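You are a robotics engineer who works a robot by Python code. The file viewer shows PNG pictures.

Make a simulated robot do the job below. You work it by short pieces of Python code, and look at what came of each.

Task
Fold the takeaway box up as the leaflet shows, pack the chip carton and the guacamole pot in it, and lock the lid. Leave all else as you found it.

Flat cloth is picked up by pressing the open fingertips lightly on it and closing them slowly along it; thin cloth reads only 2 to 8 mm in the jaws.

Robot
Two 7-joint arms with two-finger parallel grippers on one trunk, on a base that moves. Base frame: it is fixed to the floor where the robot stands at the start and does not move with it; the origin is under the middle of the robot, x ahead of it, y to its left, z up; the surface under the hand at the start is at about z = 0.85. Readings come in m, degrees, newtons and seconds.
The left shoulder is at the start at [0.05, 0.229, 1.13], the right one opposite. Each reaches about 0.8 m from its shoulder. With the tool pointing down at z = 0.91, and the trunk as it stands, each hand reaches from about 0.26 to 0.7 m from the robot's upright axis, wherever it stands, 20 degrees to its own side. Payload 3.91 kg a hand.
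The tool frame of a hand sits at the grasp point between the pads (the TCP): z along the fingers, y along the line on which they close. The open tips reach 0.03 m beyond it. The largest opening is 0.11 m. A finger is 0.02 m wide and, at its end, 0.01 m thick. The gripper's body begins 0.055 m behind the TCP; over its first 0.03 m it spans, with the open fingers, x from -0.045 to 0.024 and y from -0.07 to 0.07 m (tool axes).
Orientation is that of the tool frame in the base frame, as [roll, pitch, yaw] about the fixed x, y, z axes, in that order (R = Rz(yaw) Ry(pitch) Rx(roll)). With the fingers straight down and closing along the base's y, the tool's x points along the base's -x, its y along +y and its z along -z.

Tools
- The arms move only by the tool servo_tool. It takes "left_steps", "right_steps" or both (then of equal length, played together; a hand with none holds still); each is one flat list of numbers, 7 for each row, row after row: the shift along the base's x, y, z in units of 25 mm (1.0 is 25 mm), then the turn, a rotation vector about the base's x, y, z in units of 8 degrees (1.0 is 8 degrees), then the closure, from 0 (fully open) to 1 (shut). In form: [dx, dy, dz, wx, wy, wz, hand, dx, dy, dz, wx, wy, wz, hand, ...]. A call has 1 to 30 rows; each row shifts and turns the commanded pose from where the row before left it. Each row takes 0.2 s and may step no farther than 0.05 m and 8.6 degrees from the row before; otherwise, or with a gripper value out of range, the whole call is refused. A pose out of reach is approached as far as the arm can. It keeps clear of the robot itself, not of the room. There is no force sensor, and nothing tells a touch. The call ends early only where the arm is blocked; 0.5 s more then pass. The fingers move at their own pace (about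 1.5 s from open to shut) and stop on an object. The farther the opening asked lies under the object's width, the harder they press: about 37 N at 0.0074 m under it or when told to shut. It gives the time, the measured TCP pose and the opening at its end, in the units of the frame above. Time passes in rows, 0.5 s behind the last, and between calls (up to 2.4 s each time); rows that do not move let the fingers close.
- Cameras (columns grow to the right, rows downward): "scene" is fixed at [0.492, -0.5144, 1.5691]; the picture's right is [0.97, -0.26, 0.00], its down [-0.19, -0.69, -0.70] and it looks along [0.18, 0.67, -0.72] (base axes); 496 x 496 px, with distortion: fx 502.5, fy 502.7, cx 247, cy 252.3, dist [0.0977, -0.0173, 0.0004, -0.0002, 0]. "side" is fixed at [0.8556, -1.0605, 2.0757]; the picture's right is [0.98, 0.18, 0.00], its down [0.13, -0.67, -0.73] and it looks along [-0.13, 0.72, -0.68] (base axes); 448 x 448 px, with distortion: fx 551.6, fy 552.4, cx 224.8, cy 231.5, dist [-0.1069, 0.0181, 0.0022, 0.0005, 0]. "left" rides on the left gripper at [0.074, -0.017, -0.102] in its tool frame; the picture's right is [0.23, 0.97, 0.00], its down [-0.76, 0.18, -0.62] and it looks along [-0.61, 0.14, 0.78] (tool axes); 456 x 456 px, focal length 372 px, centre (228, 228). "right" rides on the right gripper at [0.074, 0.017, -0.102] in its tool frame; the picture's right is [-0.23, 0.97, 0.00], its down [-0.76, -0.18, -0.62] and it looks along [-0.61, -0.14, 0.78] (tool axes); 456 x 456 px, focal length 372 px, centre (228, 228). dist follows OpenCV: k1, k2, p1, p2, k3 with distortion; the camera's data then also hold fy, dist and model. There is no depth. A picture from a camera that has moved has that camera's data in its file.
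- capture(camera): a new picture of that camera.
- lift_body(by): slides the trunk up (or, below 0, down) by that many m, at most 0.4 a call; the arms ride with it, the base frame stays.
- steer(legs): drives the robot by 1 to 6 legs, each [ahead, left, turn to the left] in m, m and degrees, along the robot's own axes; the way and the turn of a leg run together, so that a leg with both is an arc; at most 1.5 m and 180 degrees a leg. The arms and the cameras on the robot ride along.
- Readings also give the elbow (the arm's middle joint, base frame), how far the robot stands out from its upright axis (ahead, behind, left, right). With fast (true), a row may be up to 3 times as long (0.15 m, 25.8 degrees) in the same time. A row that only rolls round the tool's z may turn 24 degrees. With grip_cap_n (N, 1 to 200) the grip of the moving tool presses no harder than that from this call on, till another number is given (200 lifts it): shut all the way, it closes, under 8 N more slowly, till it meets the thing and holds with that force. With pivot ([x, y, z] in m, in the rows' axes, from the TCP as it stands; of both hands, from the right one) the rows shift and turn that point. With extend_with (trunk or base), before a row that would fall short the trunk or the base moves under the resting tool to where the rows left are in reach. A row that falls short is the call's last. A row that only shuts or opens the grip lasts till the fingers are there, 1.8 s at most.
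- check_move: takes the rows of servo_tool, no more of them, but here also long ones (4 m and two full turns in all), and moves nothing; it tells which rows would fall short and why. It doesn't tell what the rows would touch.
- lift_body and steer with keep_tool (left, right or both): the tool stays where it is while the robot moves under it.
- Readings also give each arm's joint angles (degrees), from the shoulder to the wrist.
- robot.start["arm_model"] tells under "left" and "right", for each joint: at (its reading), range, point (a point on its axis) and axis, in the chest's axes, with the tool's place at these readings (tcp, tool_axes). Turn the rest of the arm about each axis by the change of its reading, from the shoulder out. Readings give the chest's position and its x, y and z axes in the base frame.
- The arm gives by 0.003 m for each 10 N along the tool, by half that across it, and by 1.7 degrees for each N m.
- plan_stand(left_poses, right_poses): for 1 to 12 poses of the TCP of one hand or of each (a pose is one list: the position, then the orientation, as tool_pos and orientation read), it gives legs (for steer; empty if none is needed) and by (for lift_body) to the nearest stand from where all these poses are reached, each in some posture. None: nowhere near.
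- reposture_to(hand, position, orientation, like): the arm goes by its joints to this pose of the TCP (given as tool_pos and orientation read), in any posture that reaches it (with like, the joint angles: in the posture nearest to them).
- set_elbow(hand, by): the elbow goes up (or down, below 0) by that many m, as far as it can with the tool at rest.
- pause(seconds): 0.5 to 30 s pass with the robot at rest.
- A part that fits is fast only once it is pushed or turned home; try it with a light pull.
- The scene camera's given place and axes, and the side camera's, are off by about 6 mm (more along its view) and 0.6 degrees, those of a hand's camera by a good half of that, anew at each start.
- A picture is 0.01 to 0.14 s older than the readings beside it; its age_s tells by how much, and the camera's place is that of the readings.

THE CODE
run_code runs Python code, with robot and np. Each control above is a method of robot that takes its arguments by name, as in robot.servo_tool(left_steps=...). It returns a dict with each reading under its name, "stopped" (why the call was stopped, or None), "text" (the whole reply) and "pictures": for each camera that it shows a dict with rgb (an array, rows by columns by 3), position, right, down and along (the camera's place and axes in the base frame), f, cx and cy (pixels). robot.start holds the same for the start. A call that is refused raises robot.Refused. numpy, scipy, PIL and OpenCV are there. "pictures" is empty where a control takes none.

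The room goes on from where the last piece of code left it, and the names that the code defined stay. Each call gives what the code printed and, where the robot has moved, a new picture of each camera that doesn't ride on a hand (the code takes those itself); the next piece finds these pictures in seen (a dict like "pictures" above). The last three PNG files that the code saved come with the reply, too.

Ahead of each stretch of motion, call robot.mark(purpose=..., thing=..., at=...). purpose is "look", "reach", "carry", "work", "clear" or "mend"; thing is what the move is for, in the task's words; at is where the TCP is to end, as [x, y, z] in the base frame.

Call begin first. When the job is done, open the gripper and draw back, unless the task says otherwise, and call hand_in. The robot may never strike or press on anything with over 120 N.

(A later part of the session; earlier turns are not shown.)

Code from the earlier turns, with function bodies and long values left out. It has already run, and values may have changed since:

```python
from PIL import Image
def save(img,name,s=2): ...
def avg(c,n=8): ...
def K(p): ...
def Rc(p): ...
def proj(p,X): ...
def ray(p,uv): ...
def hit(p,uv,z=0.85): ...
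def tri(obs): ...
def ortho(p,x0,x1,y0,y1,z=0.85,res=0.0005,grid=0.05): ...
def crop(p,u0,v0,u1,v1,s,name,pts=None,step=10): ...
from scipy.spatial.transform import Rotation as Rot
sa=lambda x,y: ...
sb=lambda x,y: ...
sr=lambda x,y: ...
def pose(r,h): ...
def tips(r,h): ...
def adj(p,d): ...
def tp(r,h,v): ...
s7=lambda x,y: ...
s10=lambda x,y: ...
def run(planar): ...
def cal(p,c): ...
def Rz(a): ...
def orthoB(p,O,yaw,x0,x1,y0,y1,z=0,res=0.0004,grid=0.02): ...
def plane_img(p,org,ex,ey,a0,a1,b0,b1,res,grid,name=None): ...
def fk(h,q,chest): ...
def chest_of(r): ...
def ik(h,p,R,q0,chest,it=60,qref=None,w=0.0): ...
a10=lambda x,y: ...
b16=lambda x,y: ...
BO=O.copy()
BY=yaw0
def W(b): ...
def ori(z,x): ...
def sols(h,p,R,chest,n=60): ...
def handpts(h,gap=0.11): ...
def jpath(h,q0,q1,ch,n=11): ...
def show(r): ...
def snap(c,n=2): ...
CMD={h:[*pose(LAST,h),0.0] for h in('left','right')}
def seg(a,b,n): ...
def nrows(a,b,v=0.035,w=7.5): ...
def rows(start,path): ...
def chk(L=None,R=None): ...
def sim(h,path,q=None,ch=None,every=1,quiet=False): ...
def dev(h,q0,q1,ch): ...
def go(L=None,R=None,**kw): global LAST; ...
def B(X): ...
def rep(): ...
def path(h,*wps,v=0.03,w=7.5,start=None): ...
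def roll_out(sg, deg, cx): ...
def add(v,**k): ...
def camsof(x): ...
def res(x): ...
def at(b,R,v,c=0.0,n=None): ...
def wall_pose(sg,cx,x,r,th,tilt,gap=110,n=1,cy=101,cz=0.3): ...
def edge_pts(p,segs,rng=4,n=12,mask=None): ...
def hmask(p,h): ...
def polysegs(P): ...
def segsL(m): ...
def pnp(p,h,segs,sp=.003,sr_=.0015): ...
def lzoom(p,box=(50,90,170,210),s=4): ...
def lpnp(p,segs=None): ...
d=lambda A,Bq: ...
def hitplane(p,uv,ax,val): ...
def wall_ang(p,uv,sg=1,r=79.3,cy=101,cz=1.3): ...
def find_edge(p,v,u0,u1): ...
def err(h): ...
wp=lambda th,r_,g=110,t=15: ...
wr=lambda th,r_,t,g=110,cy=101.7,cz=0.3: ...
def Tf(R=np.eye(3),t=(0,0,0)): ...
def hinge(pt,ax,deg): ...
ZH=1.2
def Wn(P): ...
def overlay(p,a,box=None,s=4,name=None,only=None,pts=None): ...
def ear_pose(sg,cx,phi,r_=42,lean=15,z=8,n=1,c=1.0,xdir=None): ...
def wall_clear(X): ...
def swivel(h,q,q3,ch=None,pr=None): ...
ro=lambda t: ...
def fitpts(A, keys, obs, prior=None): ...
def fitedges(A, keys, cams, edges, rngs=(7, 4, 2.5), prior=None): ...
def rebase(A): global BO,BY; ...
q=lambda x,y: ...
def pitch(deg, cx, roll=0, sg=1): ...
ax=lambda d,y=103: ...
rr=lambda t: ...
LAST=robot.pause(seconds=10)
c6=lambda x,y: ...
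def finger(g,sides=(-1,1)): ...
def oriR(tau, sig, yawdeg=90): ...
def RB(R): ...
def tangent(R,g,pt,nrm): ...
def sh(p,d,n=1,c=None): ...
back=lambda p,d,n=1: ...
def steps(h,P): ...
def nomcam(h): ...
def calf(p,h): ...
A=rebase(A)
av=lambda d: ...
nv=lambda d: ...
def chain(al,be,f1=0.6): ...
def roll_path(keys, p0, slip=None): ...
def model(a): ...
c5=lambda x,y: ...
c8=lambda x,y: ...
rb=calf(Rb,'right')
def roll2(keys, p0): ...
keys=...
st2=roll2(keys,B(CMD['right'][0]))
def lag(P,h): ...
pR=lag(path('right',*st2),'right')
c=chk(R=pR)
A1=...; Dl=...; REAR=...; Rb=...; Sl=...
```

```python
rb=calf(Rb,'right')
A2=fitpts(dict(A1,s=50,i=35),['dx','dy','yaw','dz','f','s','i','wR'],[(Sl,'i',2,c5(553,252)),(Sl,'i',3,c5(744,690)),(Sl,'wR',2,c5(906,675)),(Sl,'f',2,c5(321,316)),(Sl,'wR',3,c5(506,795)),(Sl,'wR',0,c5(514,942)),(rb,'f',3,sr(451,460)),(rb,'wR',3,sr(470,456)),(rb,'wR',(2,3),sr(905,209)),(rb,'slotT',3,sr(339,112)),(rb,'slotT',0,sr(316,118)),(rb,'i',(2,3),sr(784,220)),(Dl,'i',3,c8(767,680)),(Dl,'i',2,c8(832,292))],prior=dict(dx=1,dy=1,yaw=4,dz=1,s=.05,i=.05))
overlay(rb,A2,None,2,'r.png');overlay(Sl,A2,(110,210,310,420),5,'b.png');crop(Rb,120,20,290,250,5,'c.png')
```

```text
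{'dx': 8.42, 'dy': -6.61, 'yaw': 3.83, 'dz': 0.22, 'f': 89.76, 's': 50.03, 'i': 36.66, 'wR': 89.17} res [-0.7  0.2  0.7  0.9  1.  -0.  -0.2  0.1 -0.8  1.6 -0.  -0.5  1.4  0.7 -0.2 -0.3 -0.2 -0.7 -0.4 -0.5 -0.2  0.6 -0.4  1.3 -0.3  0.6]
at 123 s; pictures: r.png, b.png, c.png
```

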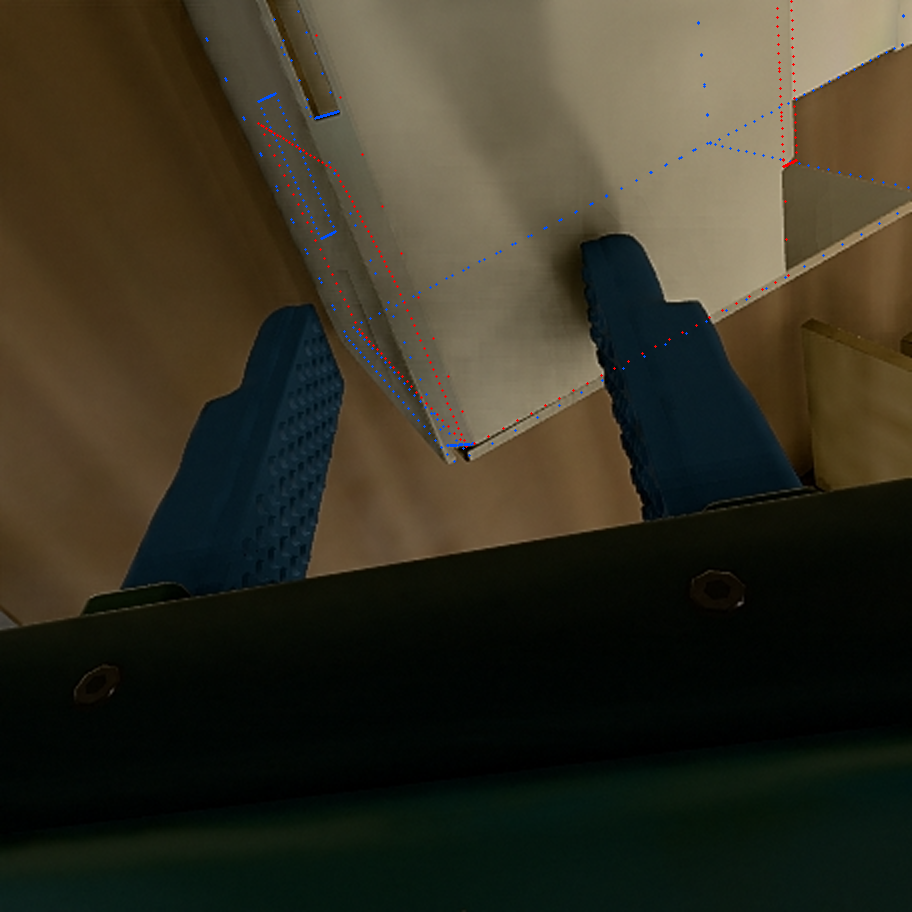

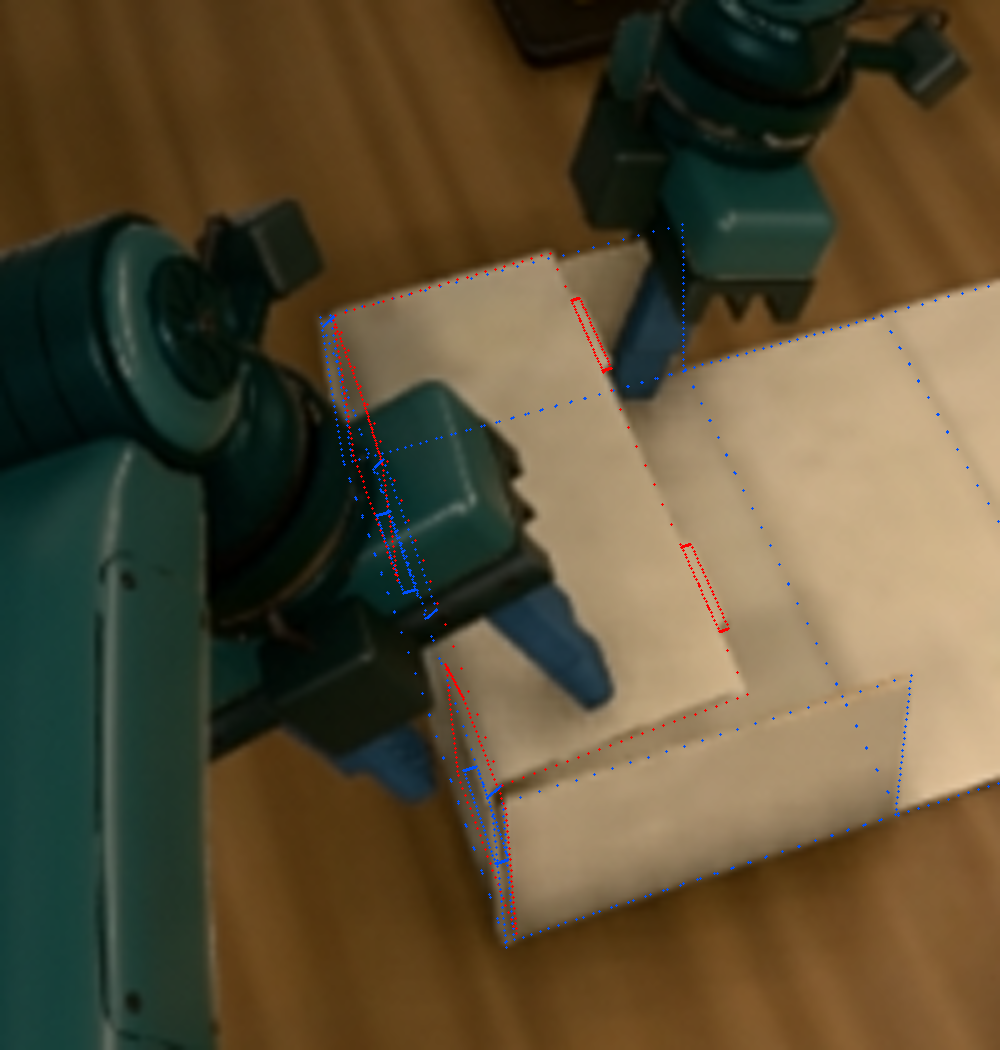

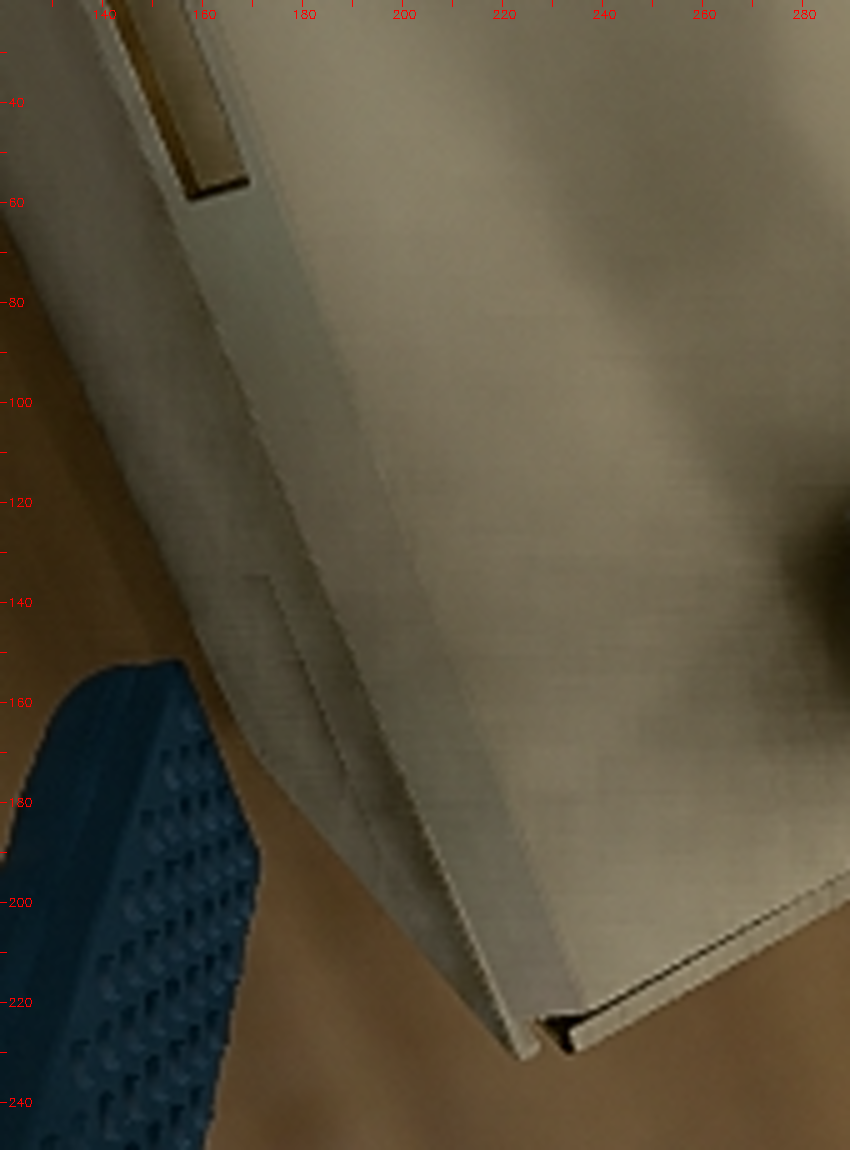

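```python
A2=fitpts(A2,['wL'],[(Sl,'wL',(2,3),c5(600,251)),(Sl,'wL',(2,3),c5(635,242))])
oldBO,oldBY=BO.copy(),BY
A2['dz']=0;A2['dy']-=0.0;A=rebase(A2)
for h in('left','right'):
    p,R=pose(LAST,h);print(h,'meas',B(p).round(1),'cmd',B(CMD[h][0]).round(1));print(RB(R).round(3))
p,R=pose(LAST,'right');g=50.1
print('P',B(p+R@[0,g/2000,.03]).round(1),'N',B(p+R@[0,-g/2000,.03]).round(1))
La=snap('left',2);overlay(calf(La,'left'),A,None,2,'l.png');crop(Sl,200,250,250,280,20,'c.png',proj(Sl,Wn(np.linspace(*model(A)['wL'][2:4],14))))
```

```text
{'wL': 92.01} res [ 0. -0.]
frame [ 0.5271 -0.0065  0.8512] 5.2
left meas [117.3  99.9  33.2] cmd [114.   98.1  33.9]
[[ 0.949 -0.044 -0.311]
 [-0.038 -0.999  0.026]
 [-0.312 -0.013 -0.95 ]]
right meas [ -2.4 -75.8 101.5] cmd [ -1.3 -74.4  99. ]
[[ 0.071  0.9    0.43 ]
 [ 0.997 -0.08   0.001]
 [ 0.035  0.429 -0.903]]
P [ 33.  -77.8  85.2] N [-12.1 -73.8  63.7]
at 123 s; pictures: l.png, c.png
```

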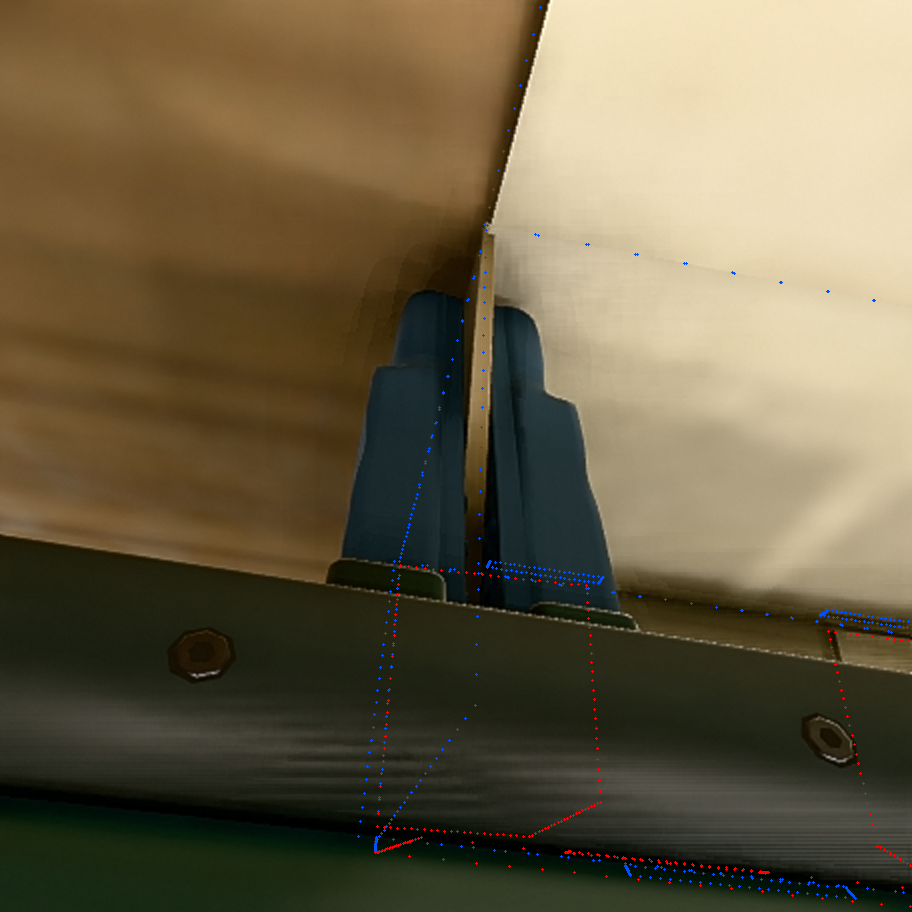

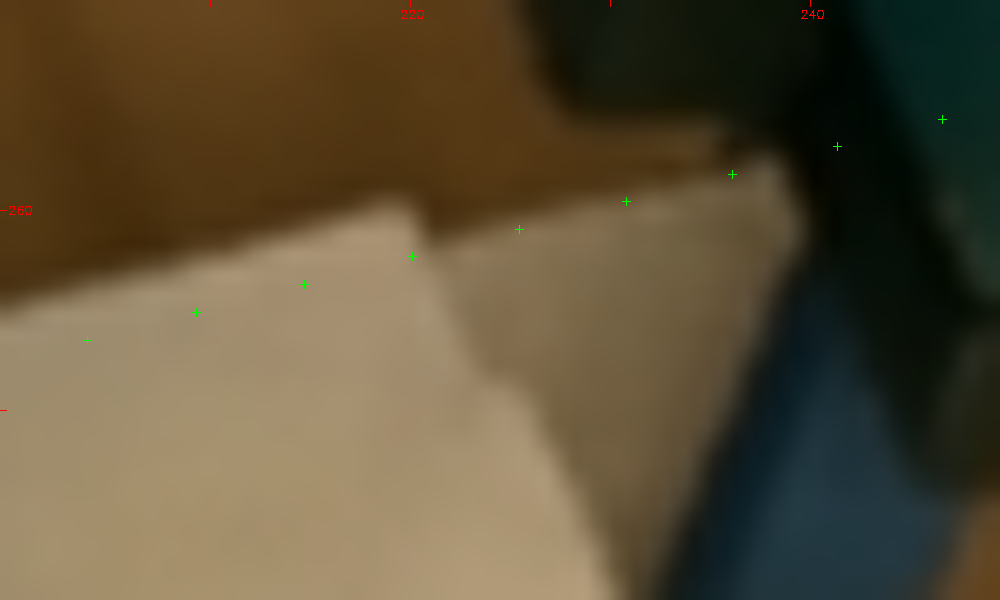

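```python
def pn(P,N,y=-77,n=1):
    P=np.array(P,float);N=np.array(N,float);d=P-N;g=np.linalg.norm(d);tau=np.degrees(np.arctan2(d[1],d[0]));m=(P+N)/2
    return at((m[0],y,m[1]),oriR(tau,0),(0,0,30),1-g/110,n)
KP=[((33.8,82.4),(-6.5,63)),((33.5,76.2),(-2.5,62)),((31.8,69),(-2,60.5)),((29.3,61.8),(-2,58)),((25.8,54.5),(-2,53.5)),((21.7,46.4),(-2,46.4)),((16.8,40),(-2,40))]
pR=lag(path('right',*[pn(*k) for k in KP]),'right')
HL=[W((116.6,100.9,33.6)),pitch(-18,1,1.0),1.0]
pL=path('left',HL+[2])
steps('right',pR);steps('left',pL);c=chk(L=pL,R=pR)
robot.mark(purpose='work',thing='inner wall of the box',at=list(pR[-1][0]))
if 'every row' in c['text']:
    go(L=pL,R=pR)
    Rb=snap('right',1);La=snap('left',1);Sl=cal(avg('scene',3),'scene');Dl=cal(avg('side',3),'side')
    A1=fitedges(dict(A,f=90,s=90,i=75,wL=89),['dx','dy','yaw'],[Sl,Dl],REAR)
    Image.fromarray(np.hstack([overlay(calf(La,'left'),A1,None,2),overlay(calf(Rb,'right'),A1,None,2)])).save('r.png');overlay(Sl,A1,(130,230,310,420),6,'b.png');overlay(Dl,A1,(140,210,240,320),9,'a.png');
```

```text
[  1. -77. 100.] tip [ 14. -77.  73.] 3 4.4 50.0
[  4. -77.  97.] tip [ 16. -77.  69.] 5 4.2 44.7
[  8. -77.  94.] tip [ 15. -77.  65.] 4 7.4 38.7
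[ 10. -77.  90.] tip [ 14. -77.  60.] 5 7.2 34.9
[ 11. -77.  84.] tip [ 12. -77.  54.] 6 4.9 31.5
[ 10. -77.  76.] tip [ 10. -77.  46.] 8 2.1 27.8
[  7. -77.  70.] tip [  7. -77.  40.] 7 0.0 23.7
[  7. -77.  70.] tip [  7. -77.  40.] 0 0.0 18.8
[115.  99.  34.] tip [106. 100.   5.] 2 2.0 0.0
[117. 101.  34.] tip [107. 100.   5.] 2 2.0 0.0
every row is in reach
L box [117.3 101.8  33.7] err [0.7 0.9 0.1] [ 0.1  0.  -0.2] gap 0.0023 q [  82.   17. -110.   57.  110.  -80. -139.] el [0.47 0.28 1.18]
R box [  5.9 -77.4  72. ] err [-1.5 -0.4  2. ] [ 0.1 -0.5 -0.2] gap 0.0194 q [  54.   22.  -68.   99. -122.  101.  -27.] el [ 0.41 -0.35  1.07]
t 125.1 chest [0.1204, -0.0247, 1.2322]
{'dx': 0.14, 'dy': 1.1, 'yaw': 0.08} 160 med 0.2
at 125 s; pictures: scene, side, r.png, b.png, a.png
```

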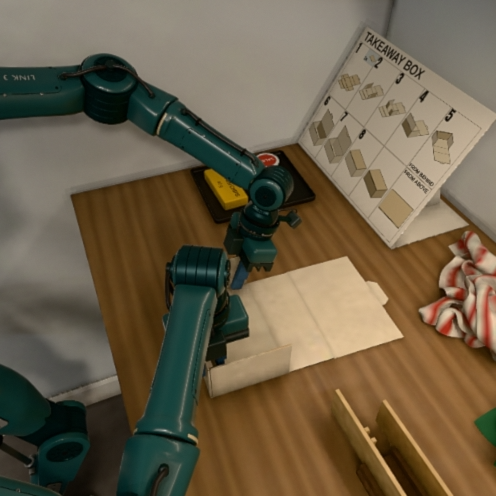

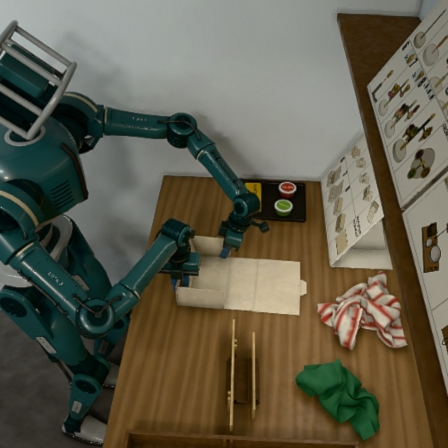

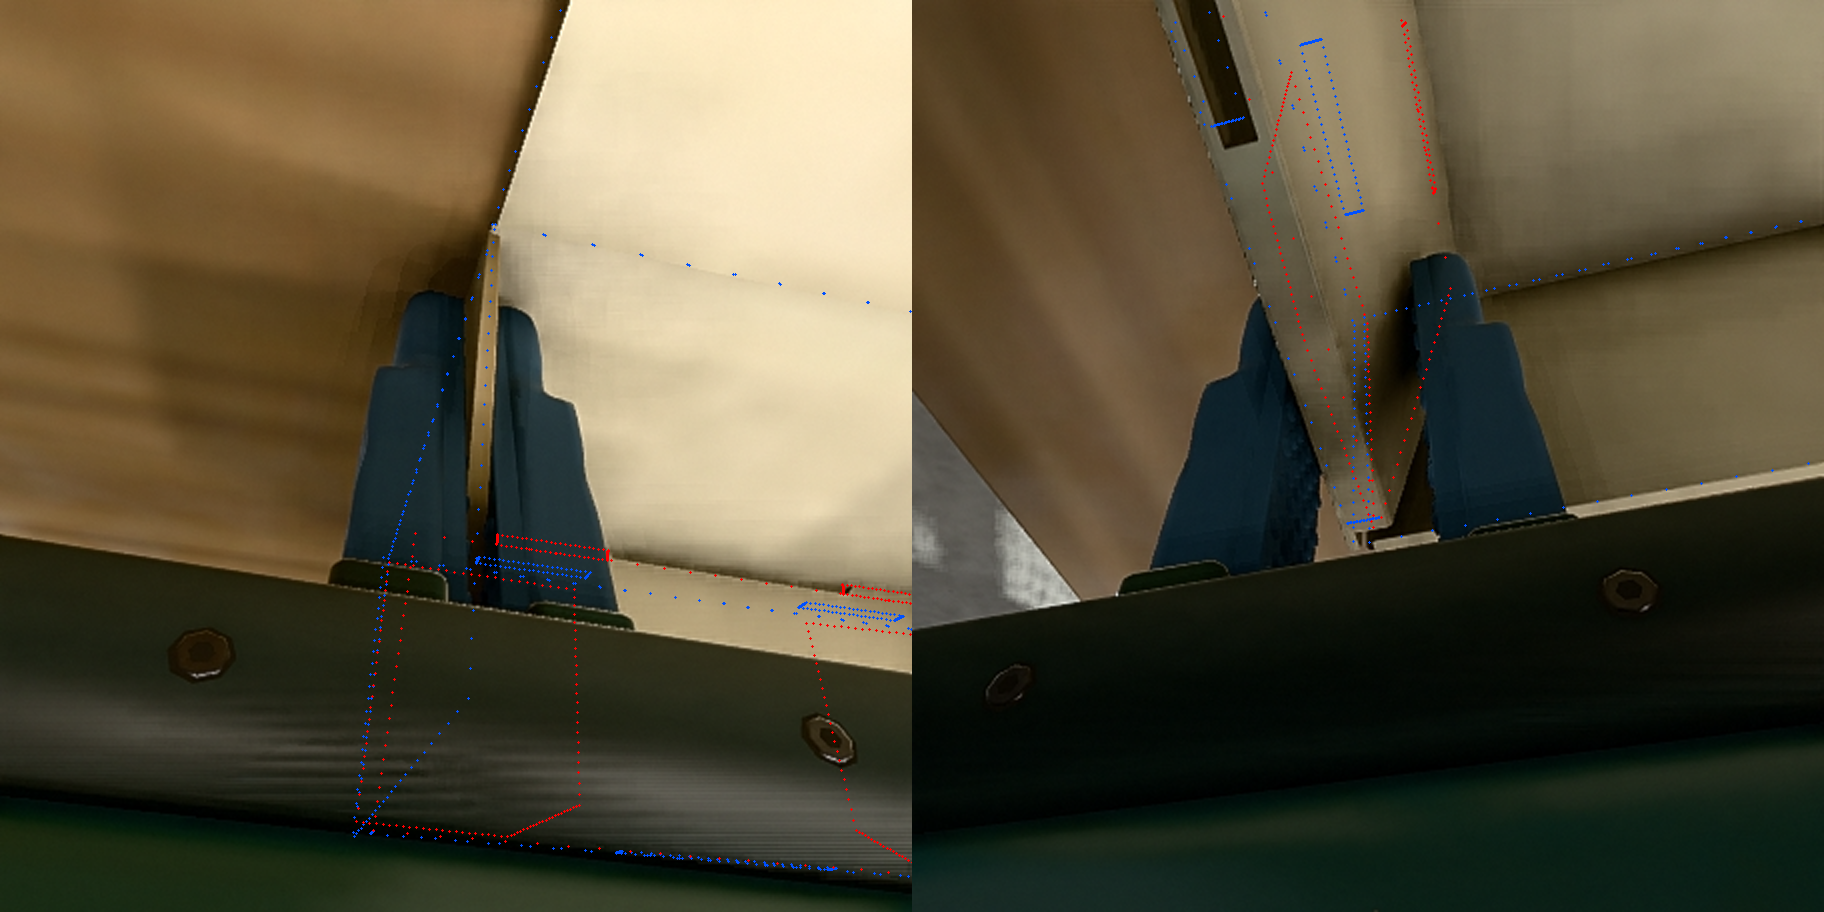

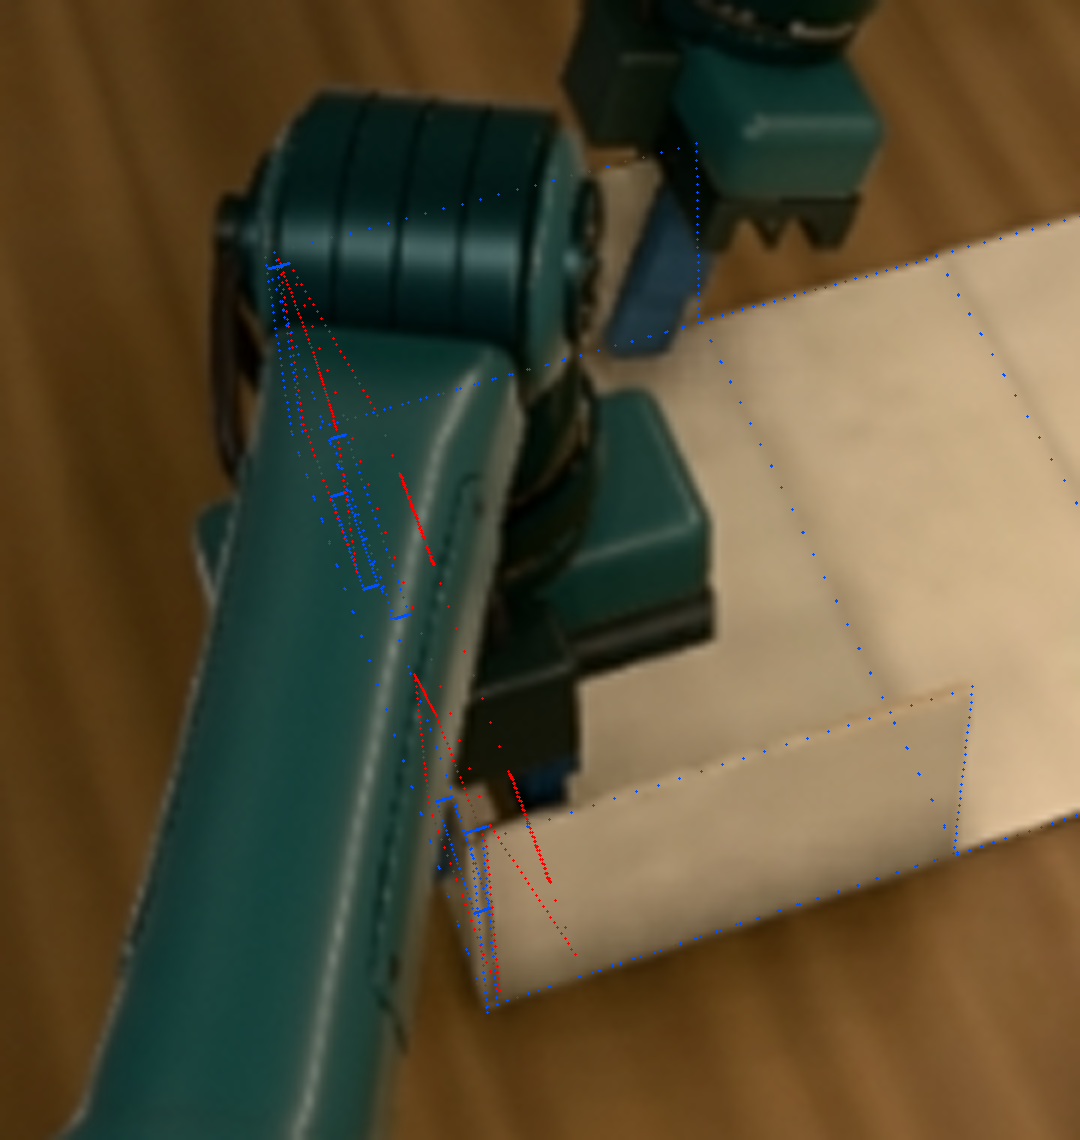

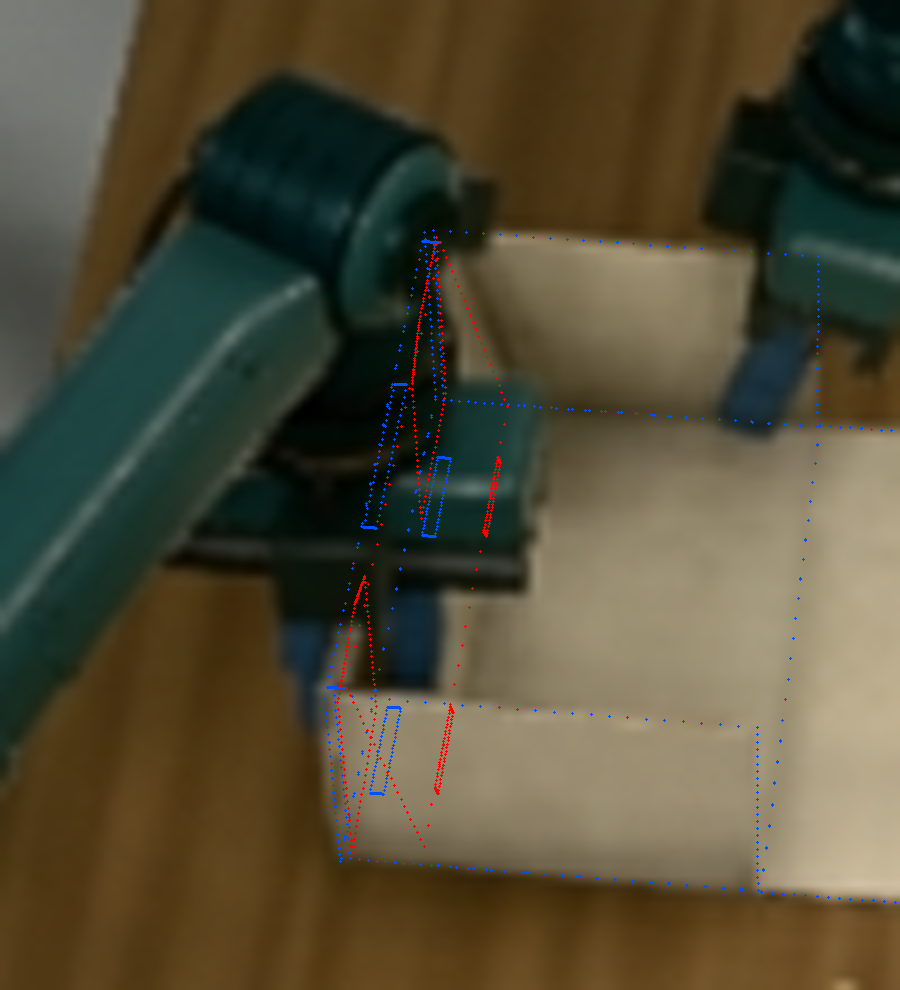

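```python
R0_=oriR(0,0)
pR=path('right',[W((5.5,-77,68)),R0_,1-14.5/110,1],[W((3.8,-77,67)),R0_,1-10/110,1],[W((3,-77,67)),R0_,1,1],[W((3,-77,67)),R0_,1,2])
robot.mark(purpose='work',thing='inner wall of the box',at=list(pR[-1][0]))
go(R=pR,grip_cap_n=22);print(LAST['text'])
Rb=snap('right',2);La=snap('left',2)
A1.update(s=90,i=90)
Image.fromarray(np.hstack([overlay(calf(La,'left'),None,None,2),overlay(calf(Rb,'right'),None,None,2)])).save('r.png')
crop(La,290,265,456,340,8,'a.png');crop(Rb,120,0,280,290,4,'b.png')
```

```text
L box [117.2 101.8  33.7] err [0.6 0.9 0.1] [ 0.   0.  -0.4] gap 0.0023 q [  82.   17. -110.   57.  110.  -79. -139.] el [0.47 0.28 1.18]
R box [  5.3 -77.3  71.5] err [ 2.3 -0.3  4.5] [ 0.1 -1.4 -0.4] gap 0.0175 q [  54.   22.  -68.  100. -123.  101.  -26.] el [ 0.41 -0.35  1.07]
t 126.4 chest [0.1204, -0.0246, 1.2323]
time: 126.4
left_tool_pos: [0.6346, 0.1055, 0.8849]
left_orientation: [178.9, 18.0, 4.5]
left_finger_gap: 0.0023
left_joint angles: [81.9, 17.0, -110.4, 56.7, 109.7, -79.4, -139.3]
left_elbow: [0.4676, 0.2753, 1.179]
right_tool_pos: [0.5394, -0.083, 0.9227]
right_orientation: [178.6, 0.0, 94.8]
right_finger_gap: 0.0175
right_joint angles: [54.2, 22.0, -68.3, 100.5, -122.9, 100.6, -26.3]
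right_elbow: [0.4148, -0.3512, 1.0657]
right joints allow a turn about the tool's z of: [210.0, -150.0]
trunk travel left (down, up): [-0.451, 0.052]
robot x, y, heading: [0.1219, -0.0278, -0.0]
stands out: [0.644, 0.295, 0.374, 0.392]
chest position: [0.1204, -0.0246, 1.2323]
chest axes: [[1.0, -0.0019, 0.0004], [0.0019, 1.0, -0.0001], [-0.0004, 0.0001, 1.0]]
at 126 s; pictures: scene, side, r.png, a.png, b.png
```

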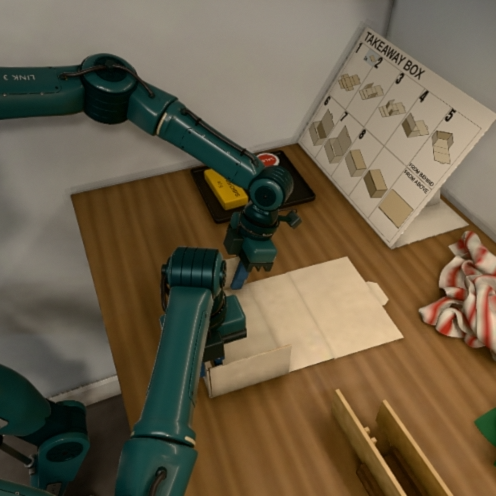

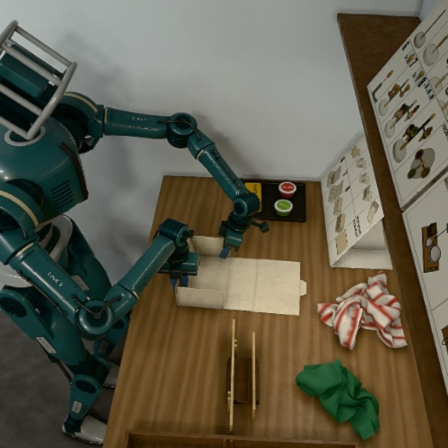

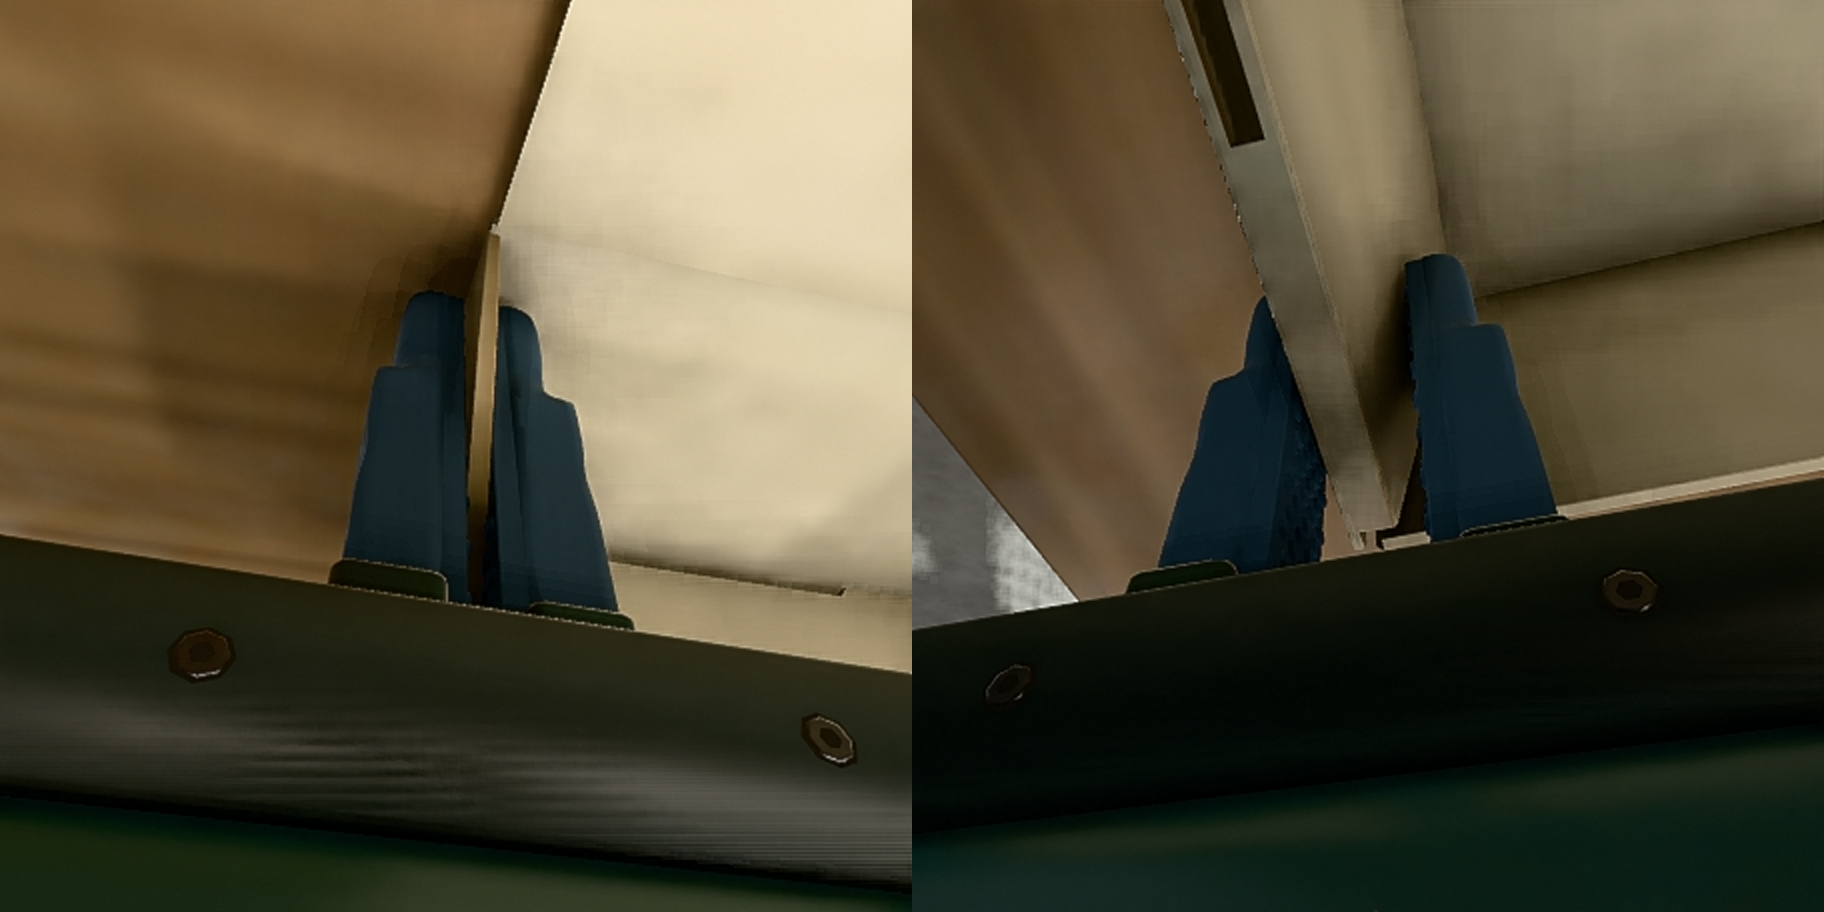

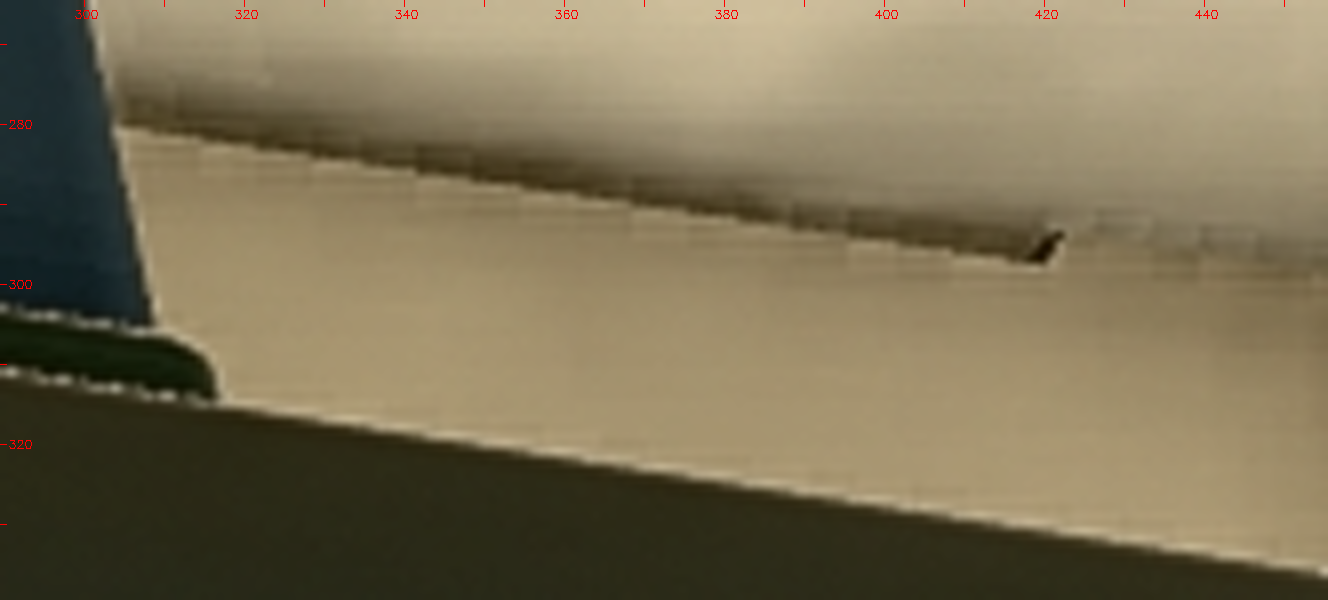

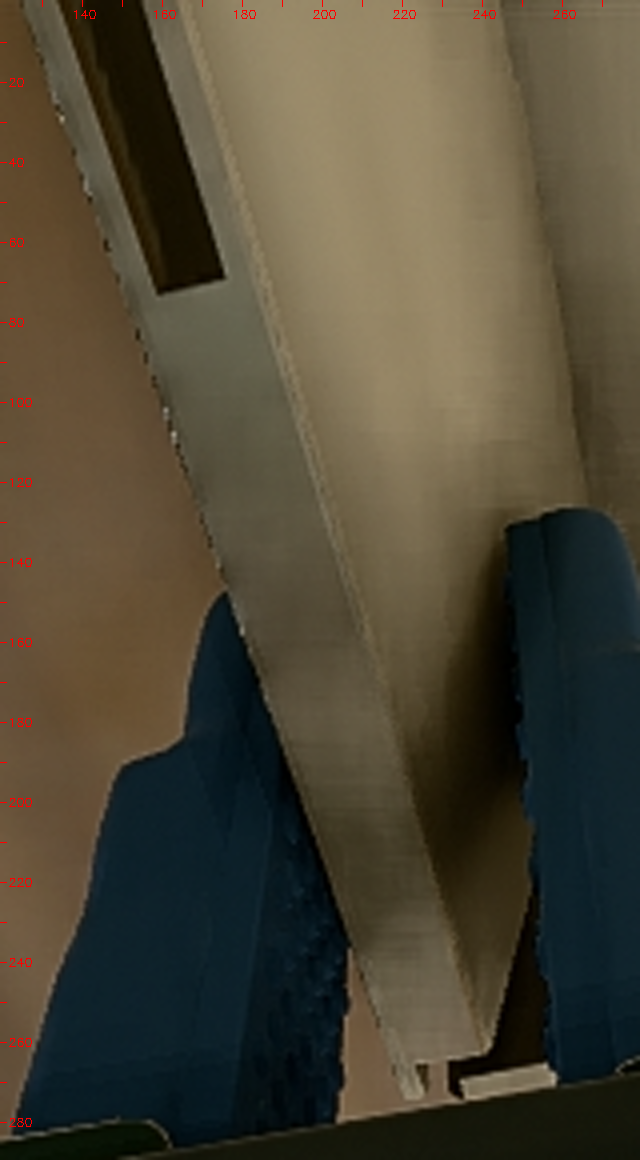

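```python
def pv(xn,xf,z,n=1,c=None): return [W(((xn+xf)/2,-77,z+30)),R0_,1-(xf-xn)/110 if c is None else c,n]
pR=path('right',pv(-2,20,39),pv(-2,23.5,30),pv(-2,27,20),pv(-2,30,10),pv(-2,30,10.5))
robot.mark(purpose='work',thing='inner wall of the box',at=list(pR[-1][0]))
go(R=pR,grip_cap_n=200)
Rb=snap('right',1);La=snap('left',1)
Image.fromarray(np.hstack([overlay(calf(La,'left'),None,None,2),overlay(calf(Rb,'right'),None,None,2)])).save('r.png')
```

```text
L box [117.4 102.   33.6] err [0.8 1.1 0. ] [ 0.1  0.  -0.2] gap 0.0023 q [  82.   17. -110.   57.  110.  -79. -139.] el [0.47 0.28 1.18]
R box [ 14.1 -76.9  40.8] err [0.1 0.1 0.3] [ 0.  -0.3  0.1] gap 0.0323 q [  53.   21.  -70.   95. -124.   97.  -30.] el [ 0.41 -0.35  1.06]
t 127.7 chest [0.1205, -0.0247, 1.2322]
at 128 s; pictures: scene, side, r.png
```

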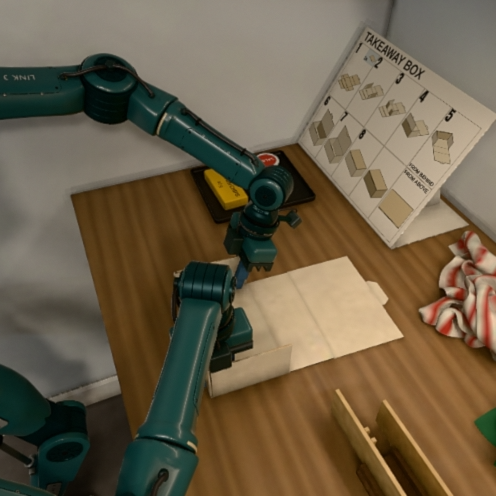

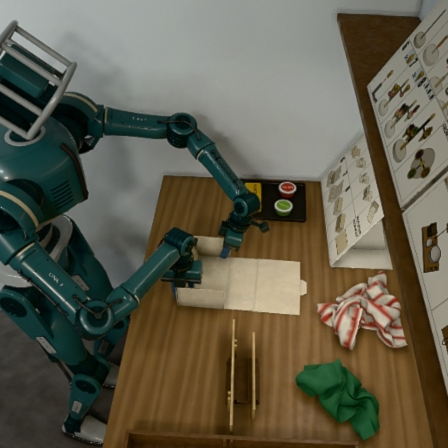

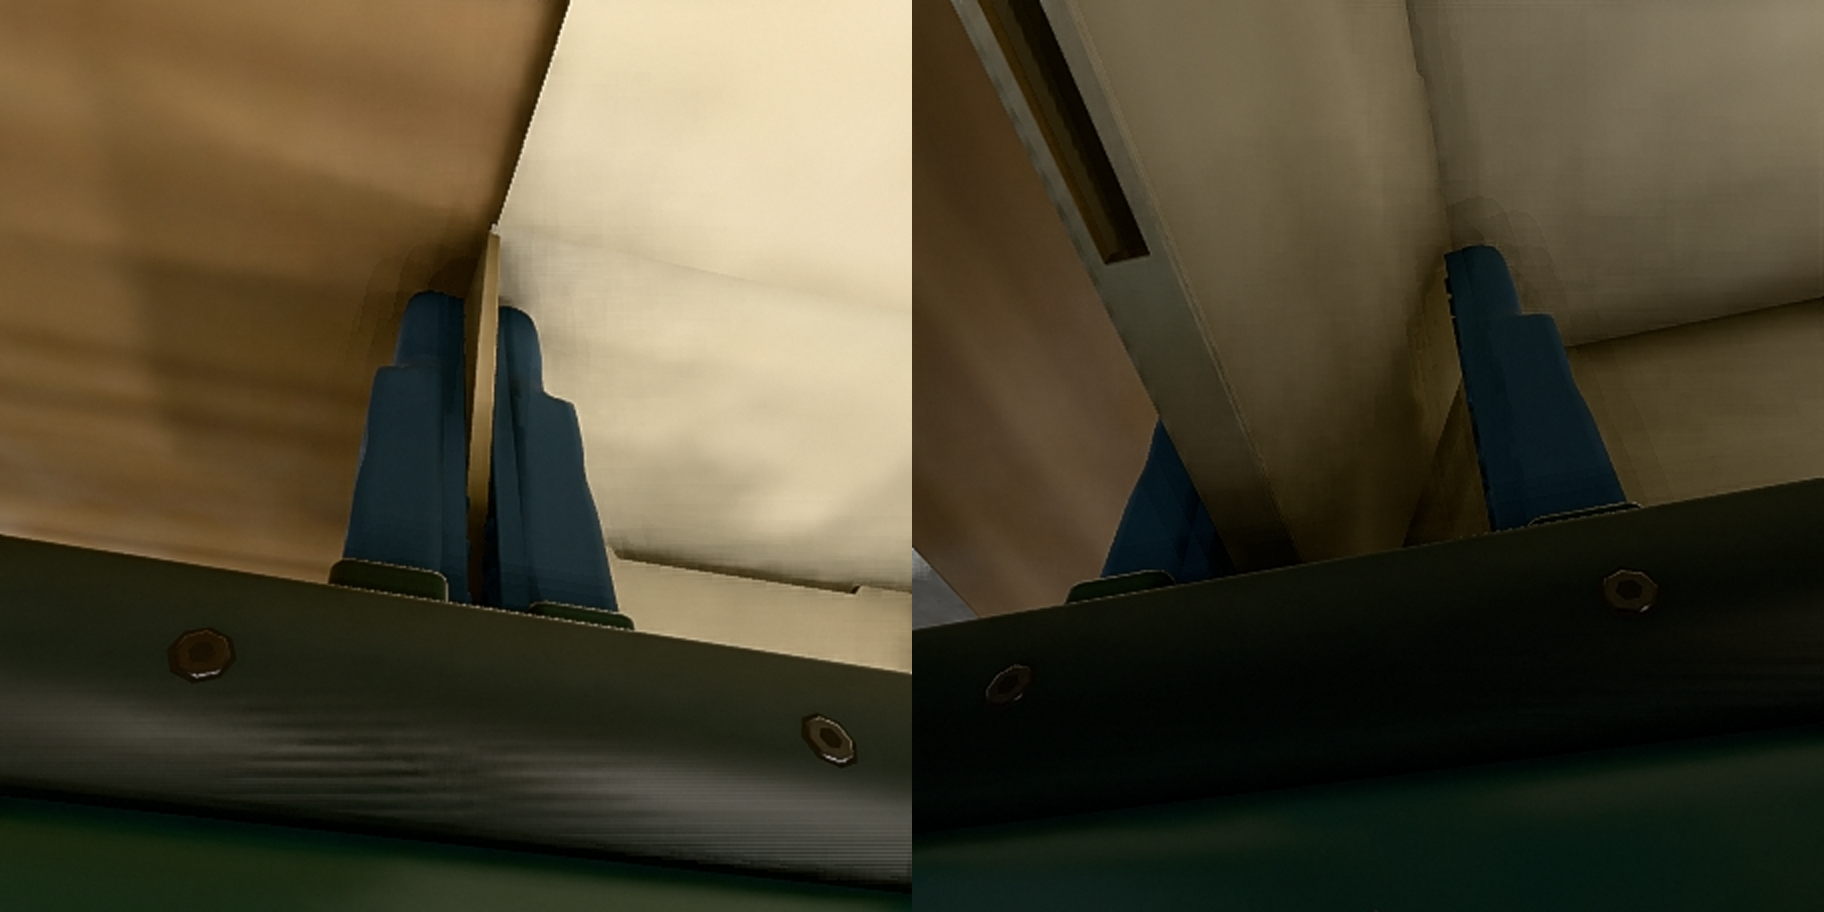

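```python
def pv(xn,xf,z,tau=0,n=1,c=None): return at(((xn+xf)/2,-77,z),oriR(tau,0),(0,0,30),1-(xf-xn)/110 if c is None else c,n)
pR=lag(path('right',pv(-2,25,11,0.7),pv(-2,19,11.6,1.2),pv(-2,13,12,1.2),pv(-2,7.5,12,0.6,c=1),pv(-2,7,11.5,0,c=1)),'right')
pR+= [pR[-1]]
robot.mark(purpose='work',thing='inner wall of the box',at=list(pR[-1][0]))
go(R=pR);print([l for l in LAST['text'].split('\n') if 'click' in l.lower() or 'hear' in l.lower()],list(LAST.keys()))
Rb=snap('right',2);La=snap('left',2)
Image.fromarray(np.hstack([overlay(calf(La,'left'),None,None,2),overlay(calf(Rb,'right'),None,None,2)])).save('r.png')
crop(La,290,265,456,340,8,'a.png')
```

```text
L box [117.1 101.7  33.6] err [0.5 0.8 0. ] [-0.1 -0.  -0.3] gap 0.0023 q [  82.   17. -110.   57.  110.  -79. -139.] el [0.47 0.28 1.18]
R box [  1.6 -78.2  41.1] err [-0.9 -1.2 -0.4] [-0.1 -0.1 -0.1] gap 0.0087 q [  52.   22.  -70.   98. -124.   97.  -28.] el [ 0.41 -0.35  1.06]
t 129.2 chest [0.1203, -0.0247, 1.2323]
[] ['stopped', 'text', 'time', 'left_tool_pos', 'left_orientation', 'left_finger_gap', 'left_joint angles', 'left_elbow', 'right_tool_pos', 'right_orientation', 'right_finger_gap', 'right_joint angles', 'right_elbow', "right joints allow a turn about the tool's z of", 'trunk travel left (down, up)', 'robot x, y, heading', 'stands out', 'chest position', 'chest axes', 'pictures']
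at 129 s; pictures: scene, side, r.png, a.png
```

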